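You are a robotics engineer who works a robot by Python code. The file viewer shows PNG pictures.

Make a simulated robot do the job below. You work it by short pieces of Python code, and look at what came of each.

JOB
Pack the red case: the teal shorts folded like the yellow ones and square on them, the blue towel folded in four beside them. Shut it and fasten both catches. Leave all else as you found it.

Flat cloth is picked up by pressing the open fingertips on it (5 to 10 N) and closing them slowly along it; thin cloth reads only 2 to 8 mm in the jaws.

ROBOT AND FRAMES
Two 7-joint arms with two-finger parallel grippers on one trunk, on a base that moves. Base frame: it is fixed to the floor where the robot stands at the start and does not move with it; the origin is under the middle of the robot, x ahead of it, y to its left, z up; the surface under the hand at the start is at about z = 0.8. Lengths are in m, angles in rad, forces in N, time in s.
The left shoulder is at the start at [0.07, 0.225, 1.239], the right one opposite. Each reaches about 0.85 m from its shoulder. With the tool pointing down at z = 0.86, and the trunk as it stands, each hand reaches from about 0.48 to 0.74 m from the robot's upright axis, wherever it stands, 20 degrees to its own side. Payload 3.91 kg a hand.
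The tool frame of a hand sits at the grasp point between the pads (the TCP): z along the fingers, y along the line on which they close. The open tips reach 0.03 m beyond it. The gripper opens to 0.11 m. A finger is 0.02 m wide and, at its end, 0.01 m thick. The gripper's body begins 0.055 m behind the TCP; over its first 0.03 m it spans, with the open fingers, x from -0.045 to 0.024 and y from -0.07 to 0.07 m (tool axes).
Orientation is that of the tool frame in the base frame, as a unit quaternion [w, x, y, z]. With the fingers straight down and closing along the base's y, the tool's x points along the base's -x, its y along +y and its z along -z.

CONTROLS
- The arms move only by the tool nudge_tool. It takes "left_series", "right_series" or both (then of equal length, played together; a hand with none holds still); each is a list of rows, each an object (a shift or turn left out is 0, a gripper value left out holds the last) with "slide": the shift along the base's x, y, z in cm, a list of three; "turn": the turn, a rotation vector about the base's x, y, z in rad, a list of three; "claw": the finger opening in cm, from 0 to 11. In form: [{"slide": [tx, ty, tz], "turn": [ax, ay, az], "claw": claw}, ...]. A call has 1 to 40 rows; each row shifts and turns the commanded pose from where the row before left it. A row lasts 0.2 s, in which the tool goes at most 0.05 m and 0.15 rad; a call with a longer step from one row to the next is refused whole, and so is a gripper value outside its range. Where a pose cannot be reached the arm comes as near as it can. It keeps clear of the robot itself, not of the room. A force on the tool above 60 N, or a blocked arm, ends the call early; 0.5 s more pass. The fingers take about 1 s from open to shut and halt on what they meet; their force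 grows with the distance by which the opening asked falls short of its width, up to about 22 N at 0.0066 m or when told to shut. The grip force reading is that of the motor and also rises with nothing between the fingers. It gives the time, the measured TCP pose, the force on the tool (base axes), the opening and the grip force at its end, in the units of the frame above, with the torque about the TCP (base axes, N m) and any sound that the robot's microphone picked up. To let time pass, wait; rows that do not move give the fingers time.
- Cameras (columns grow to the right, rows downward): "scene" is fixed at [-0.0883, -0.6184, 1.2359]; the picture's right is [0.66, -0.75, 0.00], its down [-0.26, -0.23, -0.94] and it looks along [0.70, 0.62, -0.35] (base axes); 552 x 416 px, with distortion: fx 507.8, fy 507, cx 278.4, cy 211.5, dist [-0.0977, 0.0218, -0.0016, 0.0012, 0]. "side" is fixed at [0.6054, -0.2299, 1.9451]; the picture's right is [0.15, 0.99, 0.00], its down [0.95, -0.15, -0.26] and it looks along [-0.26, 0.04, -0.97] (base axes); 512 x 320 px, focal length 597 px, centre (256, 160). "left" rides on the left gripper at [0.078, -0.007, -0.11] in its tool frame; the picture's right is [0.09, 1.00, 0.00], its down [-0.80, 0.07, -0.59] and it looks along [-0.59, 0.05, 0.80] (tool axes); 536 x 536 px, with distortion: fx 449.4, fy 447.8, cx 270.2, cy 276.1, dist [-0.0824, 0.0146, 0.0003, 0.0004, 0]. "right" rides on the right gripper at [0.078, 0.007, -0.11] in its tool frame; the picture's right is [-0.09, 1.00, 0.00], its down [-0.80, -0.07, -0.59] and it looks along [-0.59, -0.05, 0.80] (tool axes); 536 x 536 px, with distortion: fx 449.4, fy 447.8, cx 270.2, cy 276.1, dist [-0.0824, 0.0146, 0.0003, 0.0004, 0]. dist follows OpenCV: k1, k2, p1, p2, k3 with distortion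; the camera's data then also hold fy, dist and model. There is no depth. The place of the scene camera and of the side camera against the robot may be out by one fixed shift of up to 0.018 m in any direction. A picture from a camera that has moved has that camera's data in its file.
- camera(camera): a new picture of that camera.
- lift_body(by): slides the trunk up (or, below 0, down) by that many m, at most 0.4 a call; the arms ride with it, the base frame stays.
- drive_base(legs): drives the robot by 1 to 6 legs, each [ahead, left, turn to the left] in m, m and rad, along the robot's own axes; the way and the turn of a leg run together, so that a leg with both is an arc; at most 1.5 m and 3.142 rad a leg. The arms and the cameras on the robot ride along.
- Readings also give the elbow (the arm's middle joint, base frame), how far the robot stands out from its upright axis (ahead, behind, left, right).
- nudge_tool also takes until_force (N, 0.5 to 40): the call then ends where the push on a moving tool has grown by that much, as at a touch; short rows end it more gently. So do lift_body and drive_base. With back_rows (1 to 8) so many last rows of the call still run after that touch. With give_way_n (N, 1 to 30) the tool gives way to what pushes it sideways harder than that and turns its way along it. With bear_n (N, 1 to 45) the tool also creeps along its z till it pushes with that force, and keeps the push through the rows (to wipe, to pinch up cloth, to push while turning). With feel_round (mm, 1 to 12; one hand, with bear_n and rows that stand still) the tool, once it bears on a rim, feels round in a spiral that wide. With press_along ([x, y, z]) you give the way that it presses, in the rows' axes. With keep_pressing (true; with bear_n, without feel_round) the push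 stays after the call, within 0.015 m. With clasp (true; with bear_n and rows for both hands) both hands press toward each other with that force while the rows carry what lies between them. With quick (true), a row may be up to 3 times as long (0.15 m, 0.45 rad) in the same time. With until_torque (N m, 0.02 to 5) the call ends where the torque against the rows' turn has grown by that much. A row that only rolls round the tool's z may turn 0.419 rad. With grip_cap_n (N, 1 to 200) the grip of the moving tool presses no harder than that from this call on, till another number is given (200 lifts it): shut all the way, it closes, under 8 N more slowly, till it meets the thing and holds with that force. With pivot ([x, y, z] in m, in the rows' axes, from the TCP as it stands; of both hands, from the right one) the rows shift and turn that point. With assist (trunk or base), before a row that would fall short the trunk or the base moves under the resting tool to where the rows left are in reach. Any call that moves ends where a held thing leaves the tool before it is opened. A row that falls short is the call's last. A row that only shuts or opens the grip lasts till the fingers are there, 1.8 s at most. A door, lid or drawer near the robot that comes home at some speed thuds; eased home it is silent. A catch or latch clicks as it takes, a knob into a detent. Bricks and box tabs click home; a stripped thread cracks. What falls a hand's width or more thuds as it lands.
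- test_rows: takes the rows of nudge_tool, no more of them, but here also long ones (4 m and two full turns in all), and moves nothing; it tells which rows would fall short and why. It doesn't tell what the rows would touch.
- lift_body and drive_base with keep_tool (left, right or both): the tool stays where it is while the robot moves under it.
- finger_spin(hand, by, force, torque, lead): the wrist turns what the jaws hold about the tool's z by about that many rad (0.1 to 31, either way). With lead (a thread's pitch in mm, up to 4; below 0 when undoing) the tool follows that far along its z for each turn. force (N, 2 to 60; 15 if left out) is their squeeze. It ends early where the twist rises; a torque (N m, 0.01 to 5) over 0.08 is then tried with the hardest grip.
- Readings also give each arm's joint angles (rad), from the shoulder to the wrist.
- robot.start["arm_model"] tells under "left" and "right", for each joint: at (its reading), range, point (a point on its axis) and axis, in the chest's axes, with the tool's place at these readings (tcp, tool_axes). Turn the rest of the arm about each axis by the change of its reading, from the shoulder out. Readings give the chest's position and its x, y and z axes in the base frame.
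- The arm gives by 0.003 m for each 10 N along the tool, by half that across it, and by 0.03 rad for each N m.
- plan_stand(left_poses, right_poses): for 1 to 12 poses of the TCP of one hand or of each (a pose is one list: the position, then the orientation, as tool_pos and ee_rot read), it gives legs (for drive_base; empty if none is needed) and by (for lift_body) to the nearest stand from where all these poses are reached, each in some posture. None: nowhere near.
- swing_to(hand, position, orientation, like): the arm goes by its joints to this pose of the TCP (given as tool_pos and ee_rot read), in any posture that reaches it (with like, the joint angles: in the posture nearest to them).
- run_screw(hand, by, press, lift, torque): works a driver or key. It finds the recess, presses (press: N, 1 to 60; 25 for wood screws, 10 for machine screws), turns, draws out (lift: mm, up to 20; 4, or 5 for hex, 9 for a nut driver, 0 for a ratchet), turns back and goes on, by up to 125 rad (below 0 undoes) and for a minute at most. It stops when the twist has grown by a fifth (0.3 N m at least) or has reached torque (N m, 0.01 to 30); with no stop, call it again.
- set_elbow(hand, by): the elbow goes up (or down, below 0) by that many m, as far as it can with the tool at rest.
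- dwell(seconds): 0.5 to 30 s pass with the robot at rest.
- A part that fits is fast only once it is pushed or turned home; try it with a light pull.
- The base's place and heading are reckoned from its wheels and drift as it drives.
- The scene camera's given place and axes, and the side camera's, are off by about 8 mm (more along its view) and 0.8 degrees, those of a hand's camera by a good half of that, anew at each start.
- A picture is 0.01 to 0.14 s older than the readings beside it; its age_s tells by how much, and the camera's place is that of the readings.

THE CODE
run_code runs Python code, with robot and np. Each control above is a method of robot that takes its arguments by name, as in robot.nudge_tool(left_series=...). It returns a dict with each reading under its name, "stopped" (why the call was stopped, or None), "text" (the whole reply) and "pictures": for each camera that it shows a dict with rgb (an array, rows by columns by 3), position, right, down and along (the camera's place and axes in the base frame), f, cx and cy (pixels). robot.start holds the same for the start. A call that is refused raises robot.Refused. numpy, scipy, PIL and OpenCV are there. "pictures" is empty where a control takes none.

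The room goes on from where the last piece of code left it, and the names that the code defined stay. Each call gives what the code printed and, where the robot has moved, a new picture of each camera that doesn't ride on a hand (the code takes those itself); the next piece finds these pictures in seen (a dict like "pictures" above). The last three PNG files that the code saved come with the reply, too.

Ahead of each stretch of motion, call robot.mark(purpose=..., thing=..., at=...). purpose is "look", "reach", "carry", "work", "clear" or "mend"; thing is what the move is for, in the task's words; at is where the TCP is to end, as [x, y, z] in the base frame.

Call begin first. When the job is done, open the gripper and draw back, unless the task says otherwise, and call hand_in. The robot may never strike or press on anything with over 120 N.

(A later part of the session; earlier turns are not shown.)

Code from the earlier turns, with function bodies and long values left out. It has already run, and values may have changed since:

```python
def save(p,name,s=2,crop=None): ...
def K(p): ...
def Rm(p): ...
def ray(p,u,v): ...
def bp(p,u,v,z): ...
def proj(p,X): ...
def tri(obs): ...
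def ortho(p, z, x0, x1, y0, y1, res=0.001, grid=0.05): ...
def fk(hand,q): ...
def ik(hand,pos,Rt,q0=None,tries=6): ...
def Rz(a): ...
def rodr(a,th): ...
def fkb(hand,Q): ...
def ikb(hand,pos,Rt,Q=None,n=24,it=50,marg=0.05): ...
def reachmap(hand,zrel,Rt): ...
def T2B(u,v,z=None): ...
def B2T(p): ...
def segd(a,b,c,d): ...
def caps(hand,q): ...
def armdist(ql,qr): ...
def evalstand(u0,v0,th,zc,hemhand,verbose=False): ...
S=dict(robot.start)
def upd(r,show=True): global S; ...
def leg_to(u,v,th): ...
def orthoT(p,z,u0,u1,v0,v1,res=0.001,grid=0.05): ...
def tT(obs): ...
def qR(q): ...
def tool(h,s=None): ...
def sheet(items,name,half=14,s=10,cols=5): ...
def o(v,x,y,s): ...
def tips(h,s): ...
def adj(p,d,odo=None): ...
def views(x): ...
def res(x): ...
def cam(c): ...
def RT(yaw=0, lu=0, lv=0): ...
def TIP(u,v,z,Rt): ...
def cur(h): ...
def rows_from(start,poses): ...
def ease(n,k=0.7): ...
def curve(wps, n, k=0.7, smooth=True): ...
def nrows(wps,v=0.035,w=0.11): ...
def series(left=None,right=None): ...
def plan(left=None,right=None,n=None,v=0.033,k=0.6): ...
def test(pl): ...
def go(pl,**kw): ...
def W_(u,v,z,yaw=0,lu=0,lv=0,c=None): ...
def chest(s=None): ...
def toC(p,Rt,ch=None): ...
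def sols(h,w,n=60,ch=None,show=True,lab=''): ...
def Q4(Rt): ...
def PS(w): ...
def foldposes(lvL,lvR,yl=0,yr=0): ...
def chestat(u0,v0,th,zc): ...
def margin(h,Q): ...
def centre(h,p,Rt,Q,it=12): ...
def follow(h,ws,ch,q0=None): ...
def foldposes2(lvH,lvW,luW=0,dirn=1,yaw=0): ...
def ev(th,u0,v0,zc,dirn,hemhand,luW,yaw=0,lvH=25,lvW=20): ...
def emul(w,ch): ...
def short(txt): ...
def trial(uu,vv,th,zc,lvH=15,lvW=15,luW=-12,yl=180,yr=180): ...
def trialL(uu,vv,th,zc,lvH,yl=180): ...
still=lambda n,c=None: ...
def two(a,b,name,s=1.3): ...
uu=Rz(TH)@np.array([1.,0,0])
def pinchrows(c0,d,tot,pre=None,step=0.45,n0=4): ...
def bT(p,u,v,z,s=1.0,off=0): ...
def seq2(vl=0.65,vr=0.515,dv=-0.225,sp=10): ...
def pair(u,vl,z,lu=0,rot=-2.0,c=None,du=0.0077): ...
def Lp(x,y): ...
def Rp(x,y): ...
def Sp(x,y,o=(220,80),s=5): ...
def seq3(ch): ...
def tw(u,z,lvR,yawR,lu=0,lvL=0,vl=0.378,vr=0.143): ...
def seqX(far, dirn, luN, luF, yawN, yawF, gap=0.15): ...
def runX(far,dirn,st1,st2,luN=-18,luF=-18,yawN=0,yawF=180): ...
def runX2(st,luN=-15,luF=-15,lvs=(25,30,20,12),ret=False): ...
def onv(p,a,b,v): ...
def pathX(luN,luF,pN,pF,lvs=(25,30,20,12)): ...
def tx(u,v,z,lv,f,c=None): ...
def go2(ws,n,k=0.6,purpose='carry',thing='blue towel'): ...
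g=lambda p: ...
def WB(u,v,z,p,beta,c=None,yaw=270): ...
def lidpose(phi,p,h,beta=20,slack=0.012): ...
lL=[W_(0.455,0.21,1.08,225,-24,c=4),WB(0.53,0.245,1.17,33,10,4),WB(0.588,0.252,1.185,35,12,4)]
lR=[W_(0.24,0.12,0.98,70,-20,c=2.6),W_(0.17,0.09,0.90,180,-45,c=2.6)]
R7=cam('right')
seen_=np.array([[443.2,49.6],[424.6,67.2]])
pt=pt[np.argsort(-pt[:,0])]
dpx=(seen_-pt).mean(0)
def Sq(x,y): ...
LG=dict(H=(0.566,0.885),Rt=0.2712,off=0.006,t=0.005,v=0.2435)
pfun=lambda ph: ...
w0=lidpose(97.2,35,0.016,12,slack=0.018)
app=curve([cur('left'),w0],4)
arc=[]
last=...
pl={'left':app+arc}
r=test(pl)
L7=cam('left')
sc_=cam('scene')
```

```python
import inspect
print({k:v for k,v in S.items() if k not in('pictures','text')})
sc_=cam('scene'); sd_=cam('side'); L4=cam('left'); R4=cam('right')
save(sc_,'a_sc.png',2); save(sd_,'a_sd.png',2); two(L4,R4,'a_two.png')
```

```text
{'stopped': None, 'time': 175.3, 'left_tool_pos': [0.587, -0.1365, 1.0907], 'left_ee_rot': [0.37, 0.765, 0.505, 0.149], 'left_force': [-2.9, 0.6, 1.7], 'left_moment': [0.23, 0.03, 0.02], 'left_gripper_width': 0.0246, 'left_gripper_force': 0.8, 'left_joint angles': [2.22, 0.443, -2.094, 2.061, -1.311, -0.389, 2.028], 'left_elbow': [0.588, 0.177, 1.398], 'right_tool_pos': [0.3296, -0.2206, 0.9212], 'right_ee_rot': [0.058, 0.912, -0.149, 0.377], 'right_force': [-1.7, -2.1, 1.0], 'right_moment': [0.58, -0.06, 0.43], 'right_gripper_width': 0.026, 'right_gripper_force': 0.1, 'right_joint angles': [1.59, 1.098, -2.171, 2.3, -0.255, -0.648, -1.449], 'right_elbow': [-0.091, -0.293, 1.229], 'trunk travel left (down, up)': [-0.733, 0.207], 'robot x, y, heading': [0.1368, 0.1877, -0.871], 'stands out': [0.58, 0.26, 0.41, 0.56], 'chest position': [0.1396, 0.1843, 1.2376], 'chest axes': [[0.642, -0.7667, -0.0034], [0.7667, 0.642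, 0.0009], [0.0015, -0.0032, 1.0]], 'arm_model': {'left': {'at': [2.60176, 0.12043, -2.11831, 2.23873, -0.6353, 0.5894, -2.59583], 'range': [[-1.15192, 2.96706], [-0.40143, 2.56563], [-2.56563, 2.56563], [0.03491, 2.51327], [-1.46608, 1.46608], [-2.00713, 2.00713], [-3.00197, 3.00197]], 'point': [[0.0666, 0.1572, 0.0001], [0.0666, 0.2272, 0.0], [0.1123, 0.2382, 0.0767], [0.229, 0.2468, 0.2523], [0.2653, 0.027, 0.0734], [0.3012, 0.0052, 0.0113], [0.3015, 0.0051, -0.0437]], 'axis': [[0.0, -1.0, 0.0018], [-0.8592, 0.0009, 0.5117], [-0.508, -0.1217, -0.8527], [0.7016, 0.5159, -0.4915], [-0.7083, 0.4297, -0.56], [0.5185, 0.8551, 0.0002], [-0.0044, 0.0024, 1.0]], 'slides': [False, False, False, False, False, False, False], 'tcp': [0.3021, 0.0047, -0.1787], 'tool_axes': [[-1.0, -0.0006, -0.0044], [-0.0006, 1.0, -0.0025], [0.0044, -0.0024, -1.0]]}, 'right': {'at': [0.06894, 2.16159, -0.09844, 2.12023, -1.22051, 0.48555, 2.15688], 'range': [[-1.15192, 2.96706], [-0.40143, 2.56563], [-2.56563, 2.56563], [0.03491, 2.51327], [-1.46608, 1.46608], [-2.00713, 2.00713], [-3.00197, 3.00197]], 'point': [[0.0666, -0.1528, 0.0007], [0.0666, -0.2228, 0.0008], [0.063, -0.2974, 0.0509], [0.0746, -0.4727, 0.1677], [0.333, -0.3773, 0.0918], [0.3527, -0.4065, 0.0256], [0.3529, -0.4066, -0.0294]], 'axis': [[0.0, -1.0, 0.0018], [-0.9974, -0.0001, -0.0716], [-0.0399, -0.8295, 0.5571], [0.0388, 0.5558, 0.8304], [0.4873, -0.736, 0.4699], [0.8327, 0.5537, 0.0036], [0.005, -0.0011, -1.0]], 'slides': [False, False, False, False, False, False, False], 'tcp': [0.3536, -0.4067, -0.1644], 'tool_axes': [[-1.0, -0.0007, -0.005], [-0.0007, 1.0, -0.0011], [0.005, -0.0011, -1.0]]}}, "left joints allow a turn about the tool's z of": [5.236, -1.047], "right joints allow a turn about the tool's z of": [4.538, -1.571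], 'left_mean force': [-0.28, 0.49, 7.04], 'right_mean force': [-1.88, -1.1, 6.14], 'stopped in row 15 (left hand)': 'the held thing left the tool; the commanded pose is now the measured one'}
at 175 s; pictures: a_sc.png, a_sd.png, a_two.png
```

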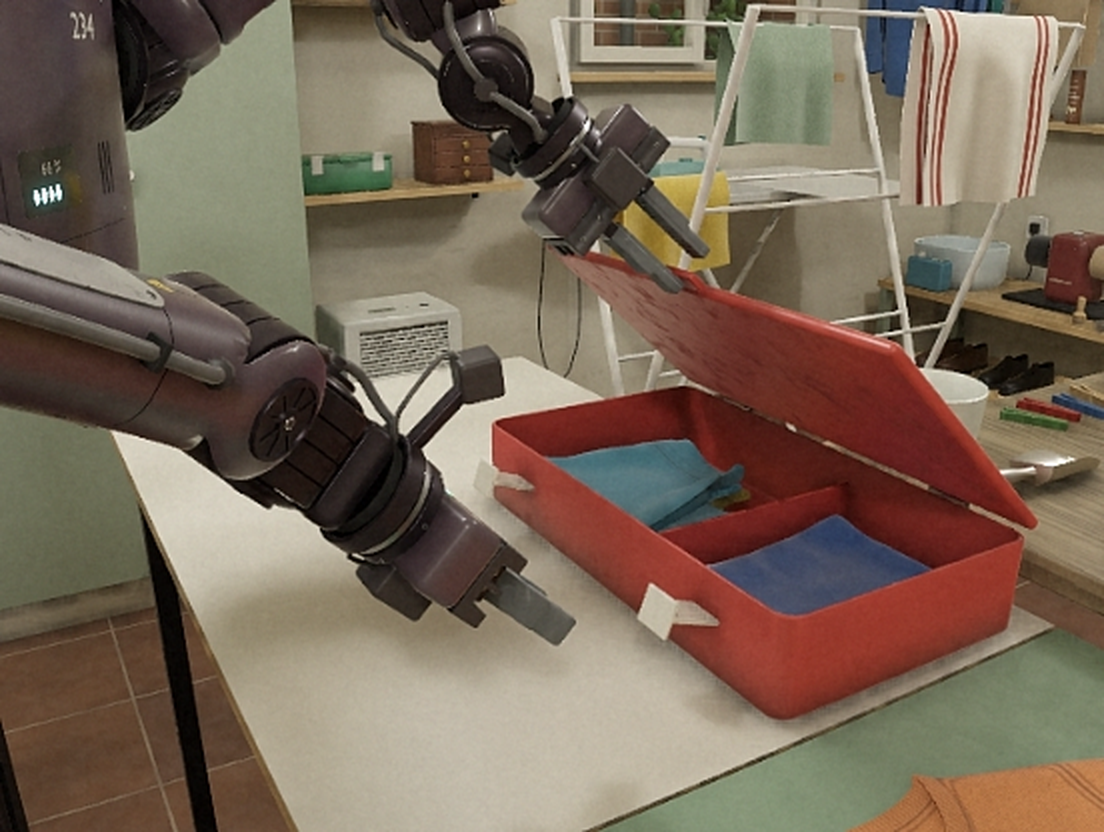

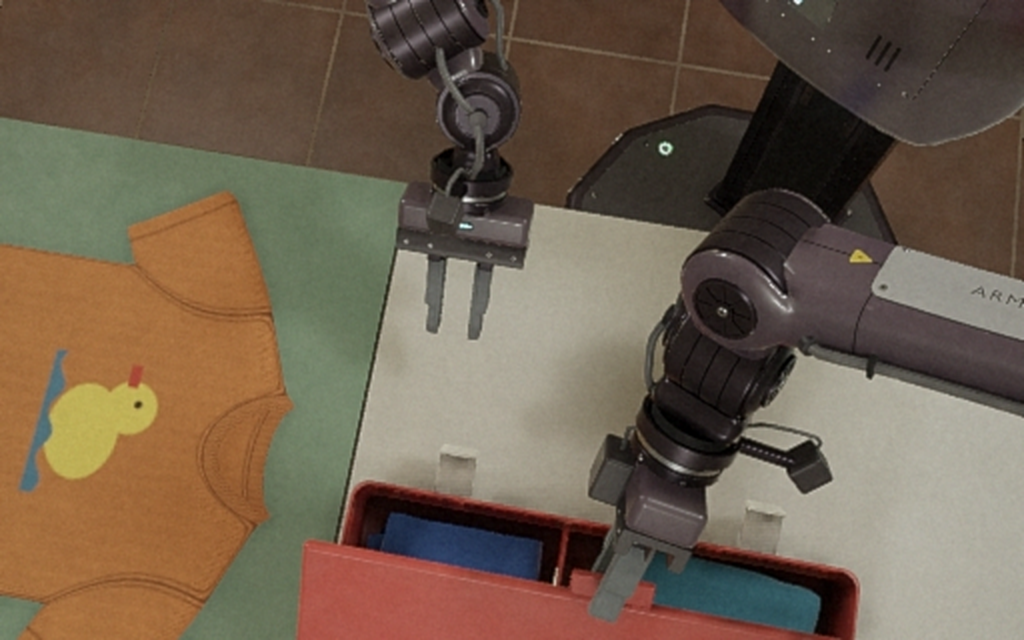

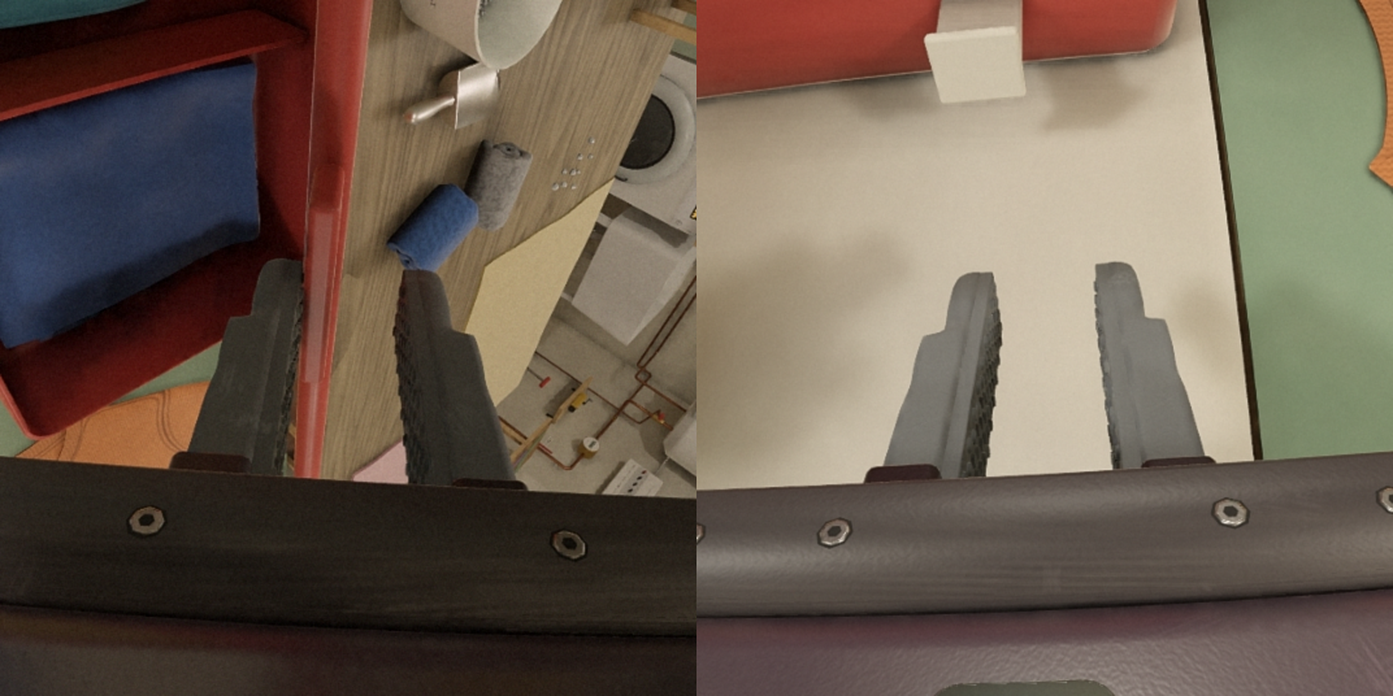

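```python
print(LG)
def fing(pose):
    t,Rt,c=pose
    tip=t+0.03*Rt[:,2]
    out=[]
    for s in (1,-1):
        inner=tip+s*Rt[:,1]*c/200; outer=tip+s*Rt[:,1]*(c/200+0.01)
        out.append((B2T(inner).round(4),B2T(outer).round(4)))
    return sorted(out,key=lambda a:a[0][2])
t,Rt=tool('left');print('now',fing((t,Rt,2.46)))
for ph in (45,35,25,15,10,5,0):
    P=lidpose(ph,pfun(ph),0.015 if ph>15 else 0.012,12,0.015)
    f=np.radians(ph);E=np.array(LG['H'])+LG['Rt']*np.array([-np.cos(f),np.sin(f)])+LG['off']*np.array([np.sin(f),np.cos(f)])
    print(ph,round(pfun(ph),1),P[2],'E',E.round(4),fing(P))
save(L4,'b.png',4,(160,120,380,380))
save(sc_,'c.png',6,(280,80,400,180))
```

```text
{'H': (0.566, 0.885), 'Rt': 0.2712, 'off': 0.006, 't': 0.005, 'v': 0.2435}
now [(array([0.3804, 0.2431, 1.0614]), array([0.3734, 0.2431, 1.0543])), (array([0.3975, 0.2431, 1.0791]), array([0.4045, 0.2431, 1.0862]))]
45 45.8 2.0 E [0.3785 1.081 ] [(array([0.3822, 0.2435, 1.0633]), array([0.3752, 0.2435, 1.0561])), (array([0.3961, 0.2435, 1.0777]), array([0.4031, 0.2435, 1.0848]))]
35 47.9 2.2 E [0.3473 1.0455] [(array([0.3517, 0.2435, 1.0279]), array([0.3449, 0.2435, 1.0205])), (array([0.3664, 0.2435, 1.0443]), array([0.3731, 0.2435, 1.0517]))]
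25 49.9 2.4 E [0.3227 1.0051] [(array([0.3278, 0.2435, 0.9878]), array([0.3214, 0.2435, 0.9801])), (array([0.3433, 0.2435, 1.0061]), array([0.3497, 0.2435, 1.0138]))]
15 51.9 2.6 E [0.3056 0.961 ] [(array([0.3086, 0.2435, 0.9454]), array([0.3024, 0.2435, 0.9375])), (array([0.3246, 0.2435, 0.9658]), array([0.3308, 0.2435, 0.9737]))]
10 53.0 2.7 E [0.3   0.938] [(array([0.3033, 0.2435, 0.9224]), array([0.2972, 0.2435, 0.9145])), (array([0.3195, 0.2435, 0.944 ]), array([0.3255, 0.2435, 0.952 ]))]
5 54.0 2.8 E [0.2964 0.9146] [(array([0.2999, 0.2435, 0.8992]), array([0.2941, 0.2435, 0.8911])), (array([0.3164, 0.2435, 0.9218]), array([0.3223, 0.2435, 0.9299]))]
0 55.0 3.0 E [0.2948 0.891 ] [(array([0.2984, 0.2435, 0.8753]), array([0.2927, 0.2435, 0.8671])), (array([0.3156, 0.2435, 0.8998]), array([0.3214, 0.2435, 0.908 ]))]
at 175 s; pictures: b.png, c.png
```

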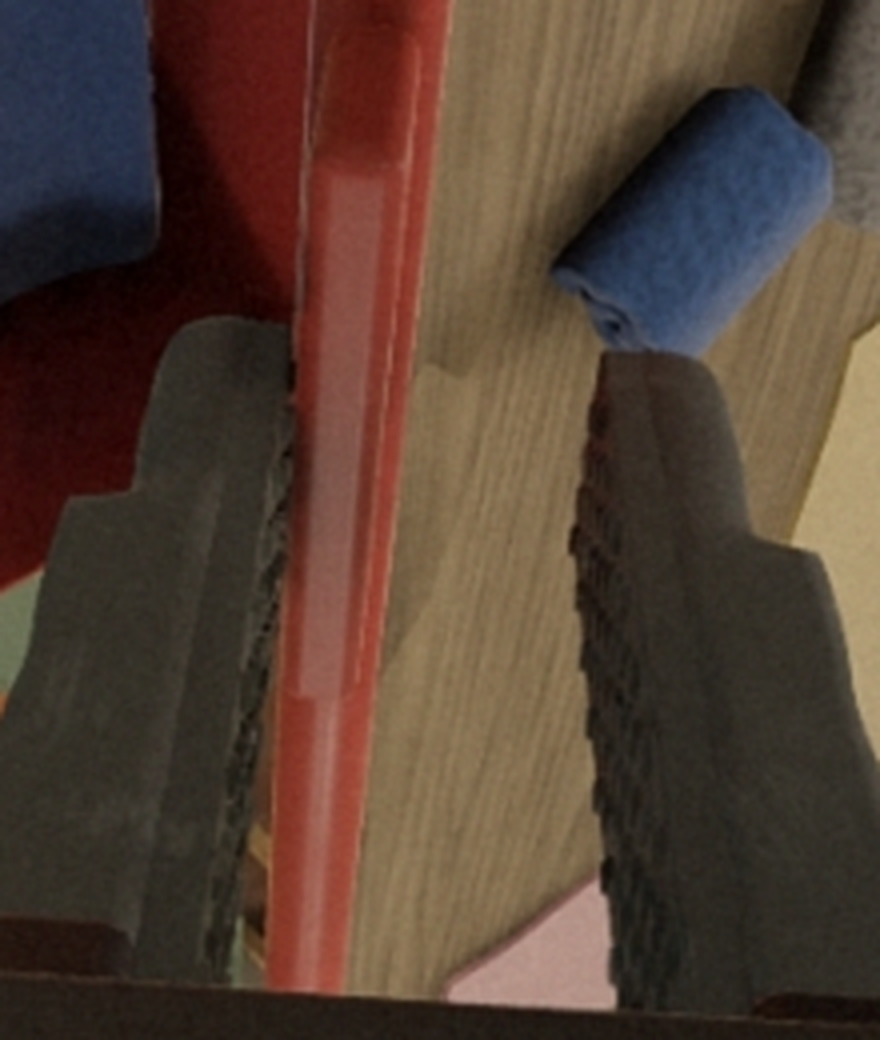

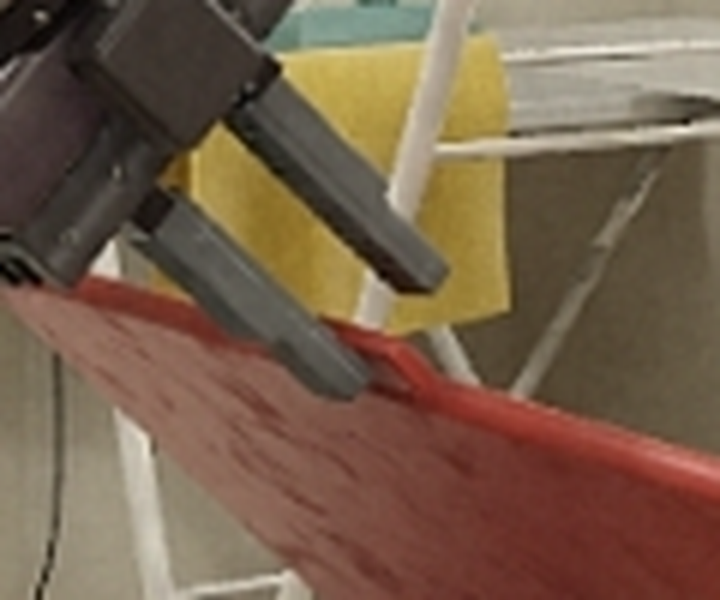

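```python
def lowpose(psi,r,p,beta,c):
    # inner edge of the lower fingertip at polar (r,psi) about the hinge
    H=np.array(LG['H']);f=np.radians(psi)
    q=H+r*np.array([-np.cos(f),np.sin(f)])
    pr=np.radians(p);mid=q+c/200*np.array([np.cos(pr),np.sin(pr)])
    return WB(mid[0],LG['v'],mid[1],p,beta,None)
P=lowpose(43.55,0.256,45.8,12,2.46);print(B2T(P[0]).round(4),B2T(tool('left')[0]).round(4))
n=13;e=ease(n,0.7)
pl={'left':[lowpose(43.55+(6-43.55)*s,0.256+0.003*s,45.8+(54-45.8)*s,12+3*s,2.46) for s in e]}
print(fing((pl['left'][-1][0],pl['left'][-1][1],2.46)))
r=test(pl)
if 'every row' in r['text']:
    robot.mark(purpose='work',thing='lid of the red case',at=[float(x) for x in pl['left'][-1][0]])
    go(pl)
    sc_=cam('scene'); sd_=cam('side'); L4=cam('left'); R4=cam('right')
    save(sc_,'a_sc.png',4,(180,130,460,370)); save(sd_,'a_sd.png',3,(130,130,470,320)); two(L4,R4,'a_two.png')
```

```text
[0.368  0.2497 1.0907] [0.3679 0.2494 1.0907]
[(array([0.3084, 0.2435, 0.9121]), array([0.3025, 0.2435, 0.904 ])), (array([0.3229, 0.2435, 0.932 ]), array([0.3288, 0.2435, 0.9401]))]
every row is in reach
t 178.2 stopped: None
  left T [0.293  0.2512 0.9393] F [-1.3  1.5  1. ] w 0.0247 gf 0.9 q [ 1.92 -0.08 -2.38  2.05 -1.4  -0.74  2.69]
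  right T [0.1491 0.0897 0.921 ] F [-2.1 -1.9  1.4] w 0.026 gf 0.1 q [ 1.59  1.09 -2.17  2.3  -0.25 -0.65 -1.45]
   ["left joints allow a turn about the tool's z of: [1.571, -0.349]"]
at 178 s; pictures: scene, side, a_sc.png, a_sd.png, a_two.png
```

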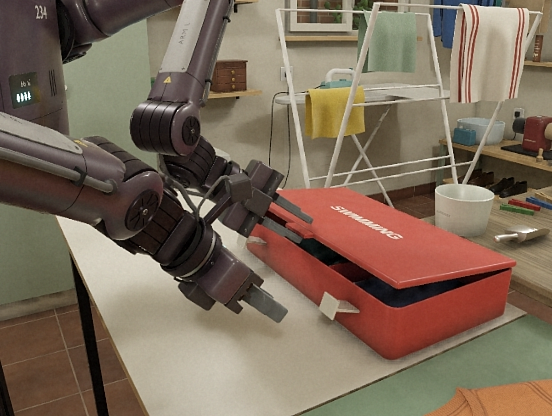

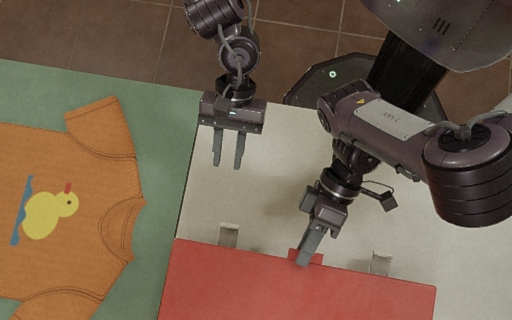

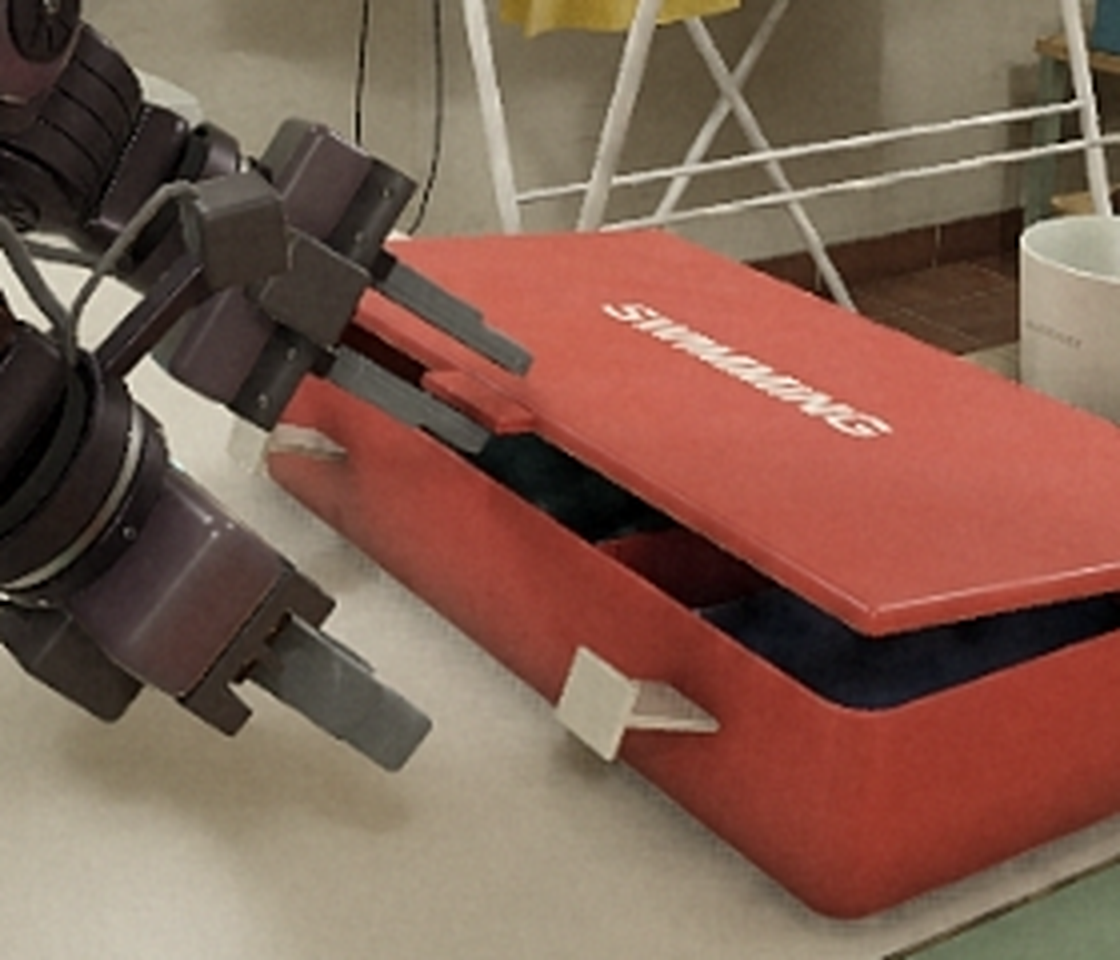

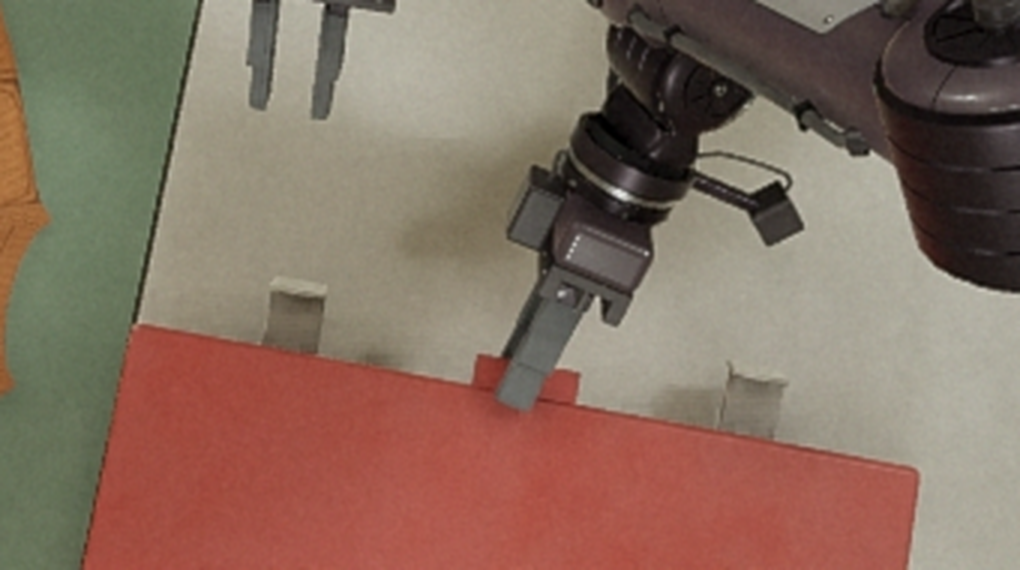

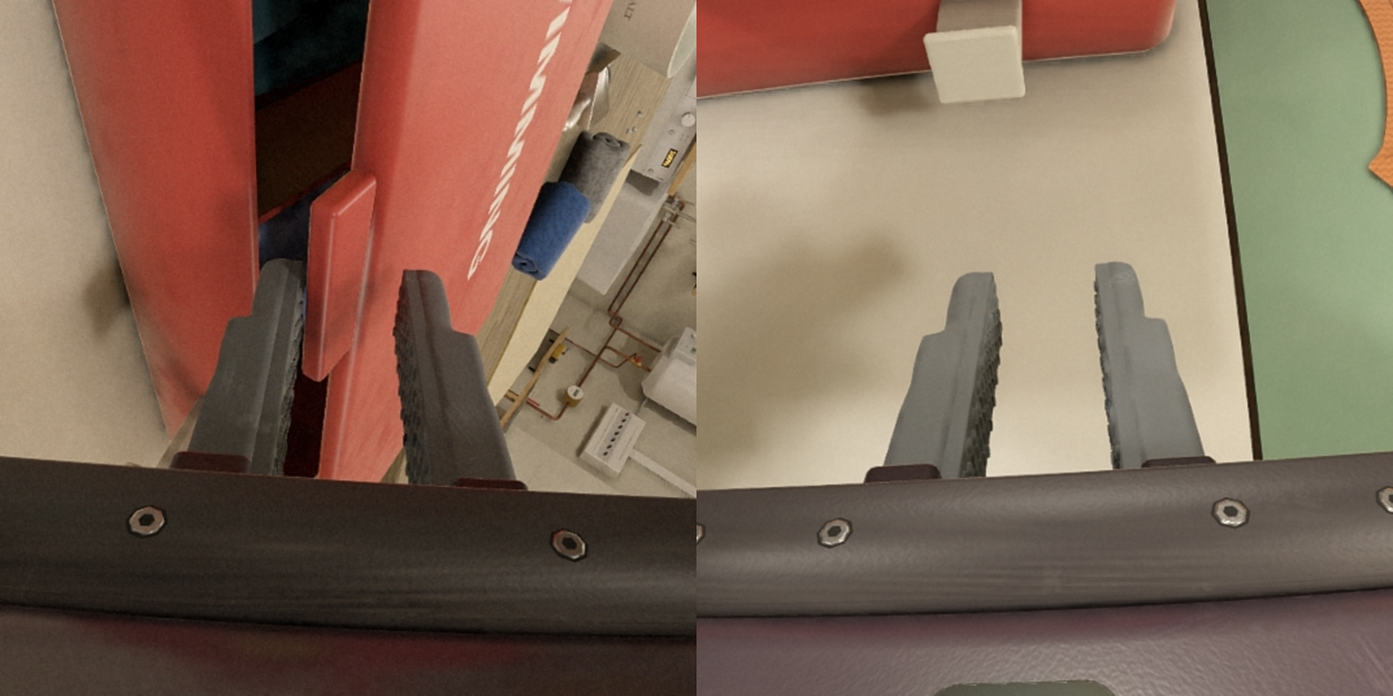

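```python
for y in (20,150,290):
    print('rim',bT(L4,251,y,0.882,1.3),bT(L4,257,y,0.882,1.3))
print('wall foot',bT(L4,60,20,0.80,1.3),bT(L4,150,380,0.80,1.3))
print('tab corners',bT(L4,311,205,0.919,1.3),bT(L4,305,370,0.919,1.3),bT(L4,352,172,0.924,1.3))
print(B2T(np.array(L4['position'])))
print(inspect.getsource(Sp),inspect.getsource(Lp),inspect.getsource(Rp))
save(L4,'b.png',4,(150,100,380,340))
```

```text
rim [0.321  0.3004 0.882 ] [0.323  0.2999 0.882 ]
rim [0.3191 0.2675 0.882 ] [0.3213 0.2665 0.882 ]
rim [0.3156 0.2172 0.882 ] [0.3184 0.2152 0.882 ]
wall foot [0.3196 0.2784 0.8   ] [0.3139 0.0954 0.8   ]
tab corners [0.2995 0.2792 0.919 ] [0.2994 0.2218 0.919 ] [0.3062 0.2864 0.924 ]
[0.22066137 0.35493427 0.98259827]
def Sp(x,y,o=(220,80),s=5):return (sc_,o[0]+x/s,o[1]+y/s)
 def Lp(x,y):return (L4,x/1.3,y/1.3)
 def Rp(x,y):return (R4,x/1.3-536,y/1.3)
at 178 s; pictures: b.png
```

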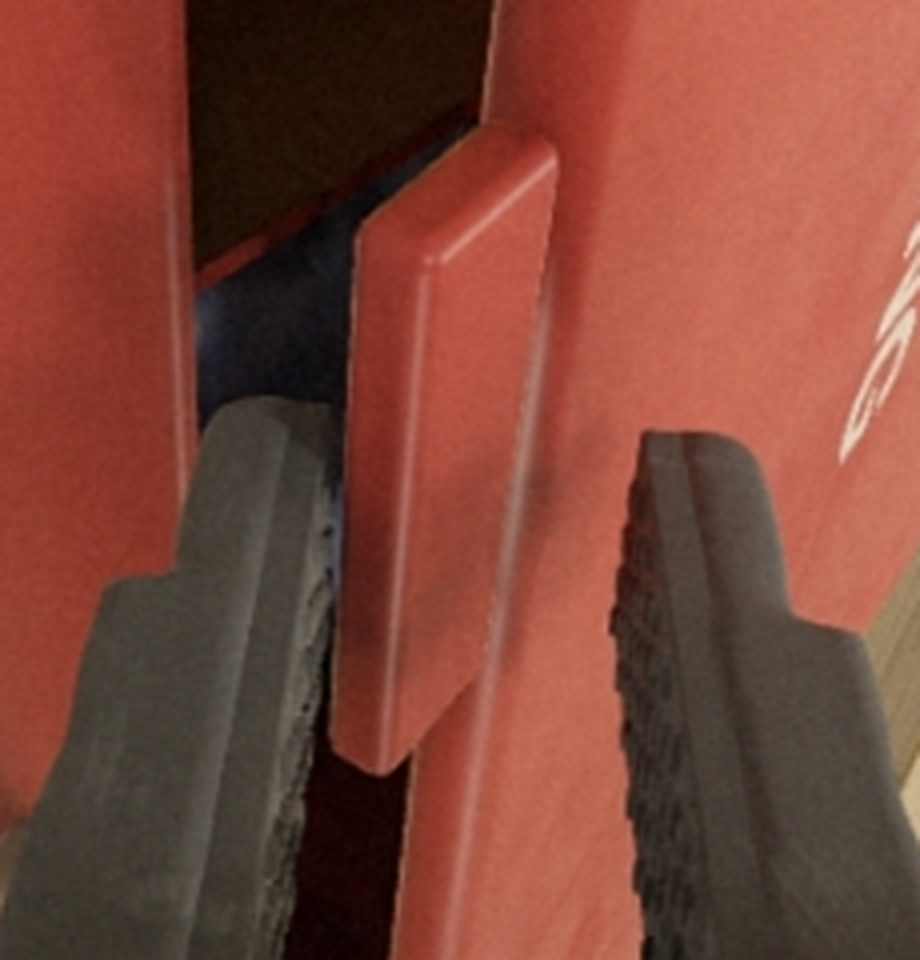

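```python
t0,R0=tool('left')
n=9;e=ease(n,0.8)
pl={'left':[(t0+s*(-0.0025*uu+np.array([0,0,-0.037])),R0,None) for s in e]}
r=test(pl)
if 'every row' in r['text']:
    robot.mark(purpose='work',thing='lid of the red case',at=[float(x) for x in pl['left'][-1][0]])
    go(pl,until_force=7)
    sc_=cam('scene'); sd_=cam('side'); L4=cam('left'); R4=cam('right')
    save(sc_,'a_sc.png',4,(200,150,530,370)); save(sd_,'a_sd.png',3,(130,130,470,320)); two(L4,R4,'a_two.png')
```

```text
every row is in reach
t 180.9 stopped: stopped in row 9 (left hand): the force on the tool changed by as much as was asked; the commanded pose now lies on the row's line, as far along as the tool got
  left T [0.2907 0.2513 0.9054] F [-0.6  0.6  4.7] w 0.0248 gf 1.1 q [ 1.83 -0.14 -2.44  1.98 -1.39 -0.78  2.73]
  right T [0.1492 0.0898 0.9209] F [-1.8 -2.2  1.1] w 0.026 gf 0.1 q [ 1.59  1.1  -2.17  2.3  -0.26 -0.65 -1.44]
   ["left joints allow a turn about the tool's z of: [5.76, -0.349]", "stopped in row 9 (left hand): the force on the tool changed by as much as was asked; the commanded pose now lies on the row's line, as far along as the tool got"]
at 181 s; pictures: scene, side, a_sc.png, a_sd.png, a_two.png
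```

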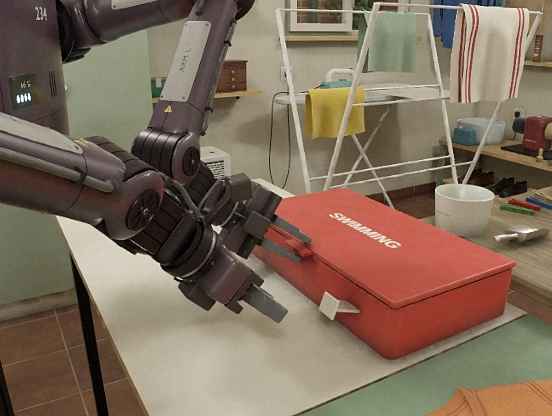

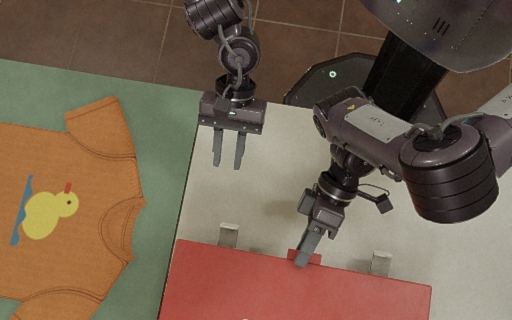

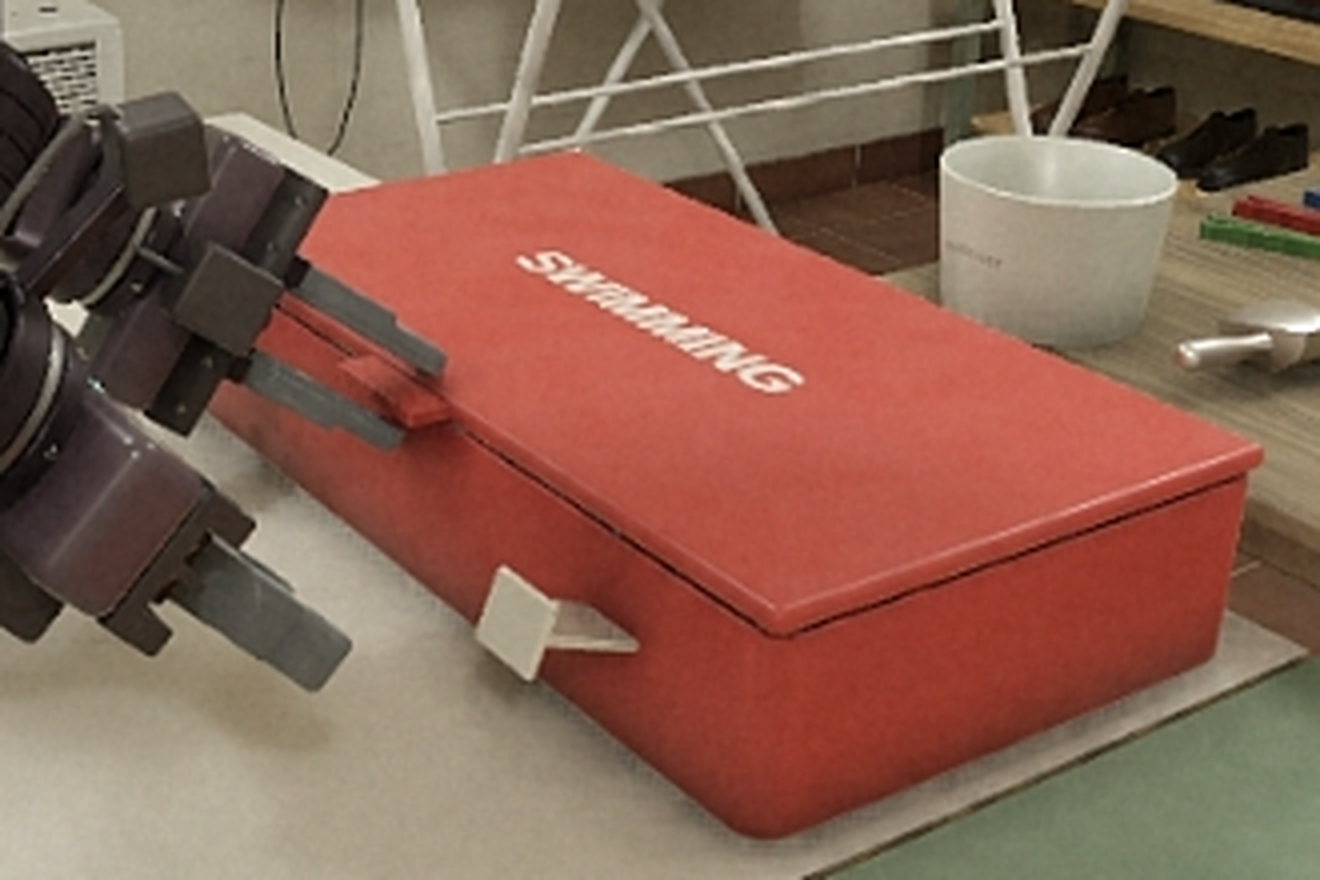

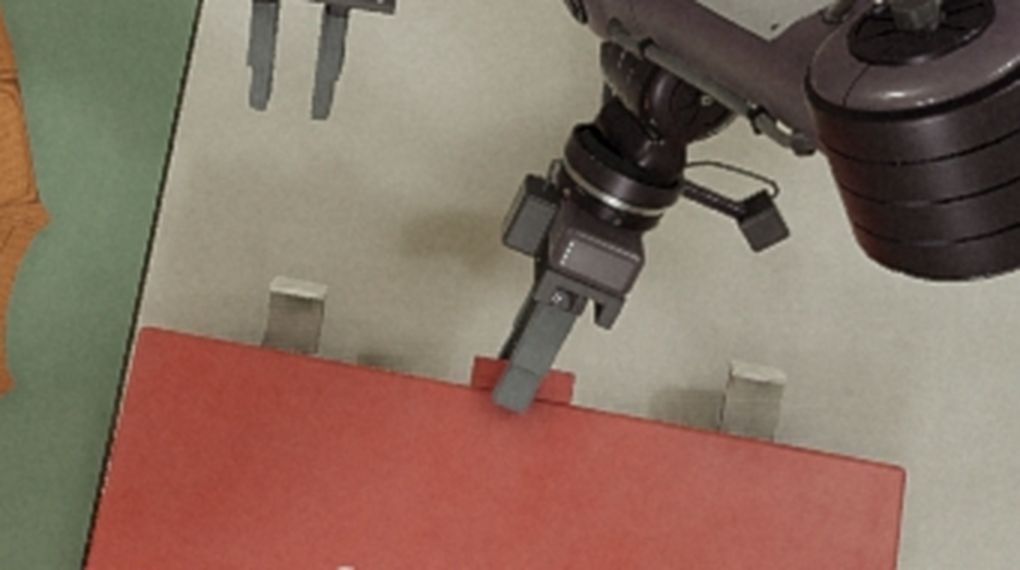

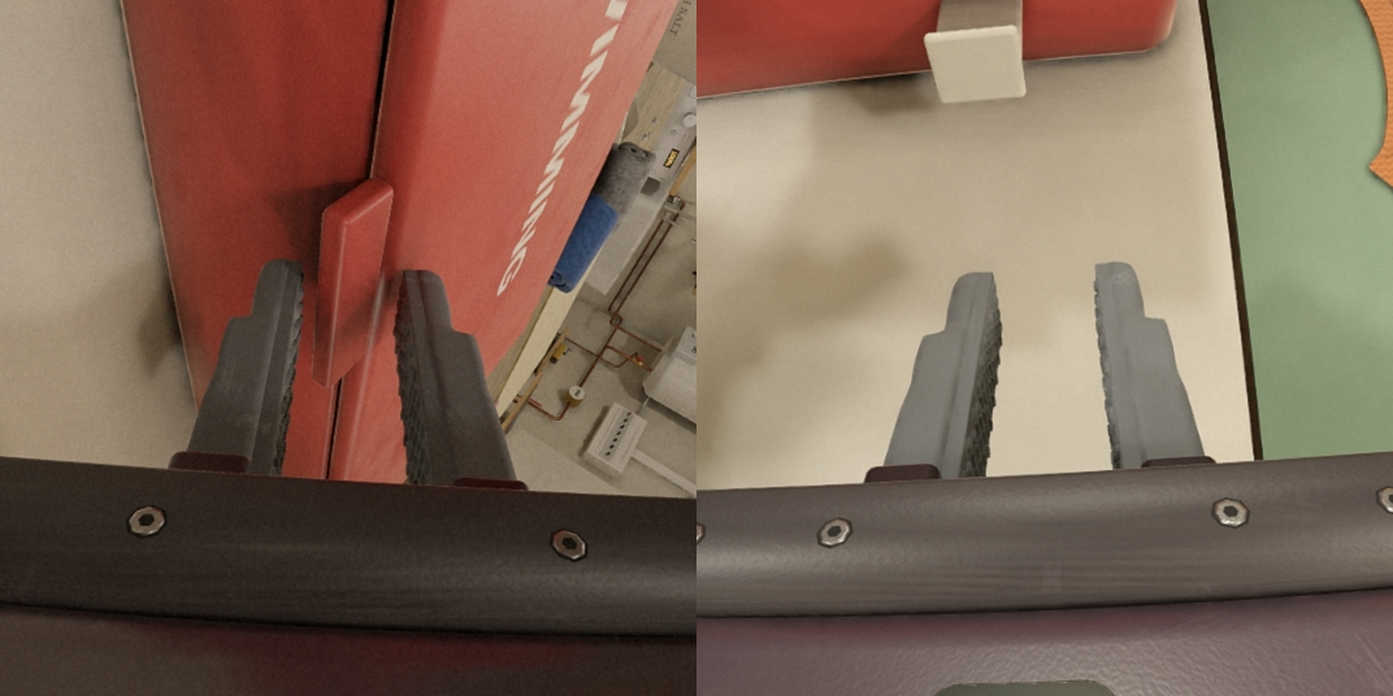

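```python
R4a=R4; sc_a=sc_
robot.mark(purpose='work',thing='lid of the red case',at=[float(x) for x in tool('left')[0]])
upd(robot.nudge_tool(left_series=still(3),bear_n=12,press_along=[0,0,-1],keep_pressing=True))
w=W_(0.242,0.107,0.848,yaw=180,lu=-48,c=0)
pl=plan(right=[w],n=6)
r=test(pl)
if 'every row' in r['text']:
    robot.mark(purpose='reach',thing='right catch',at=[float(x) for x in w[0]])
    go(pl)
    sc_=cam('scene'); sd_=cam('side'); L4=cam('left'); R4=cam('right')
    save(sc_,'a_sc.png',7,(250,230,420,350)); save(R4,'a_r.png',3,(100,0,440,330)); save(R4a,'a_ra.png',6,(140,0,300,110))
```

```text
t 181.7 stopped: None
  left T [0.2904 0.2514 0.9048] F [-2.5  2.4 10.3] w 0.0256 gf 2.6 q [ 1.83 -0.15 -2.45  1.97 -1.4  -0.79  2.74]
  right T [0.1487 0.0899 0.9212] F [-1.6 -2.4  1.1] w 0.026 gf 0.0 q [ 1.59  1.09 -2.17  2.3  -0.26 -0.65 -1.44]
   ["left joints allow a turn about the tool's z of: [5.76, -0.349]"]
every row is in reach
t 183.3 stopped: None
  left T [0.2903 0.2513 0.9046] F [-2.1  2.2 10.9] w 0.0258 gf 3.4 q [ 1.82 -0.15 -2.45  1.97 -1.4  -0.79  2.74]
  right T [0.2203 0.1072 0.8681] F [-4.4 -0.8  1.7] w 0.0 gf 17.2 q [ 1.42  0.8  -2.14  2.01 -0.06 -0.66 -1.48]
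   ["right joints allow a turn about the tool's z of: [6.109, -1.745]"]
at 183 s; pictures: scene, side, a_sc.png, a_r.png, a_ra.png
```

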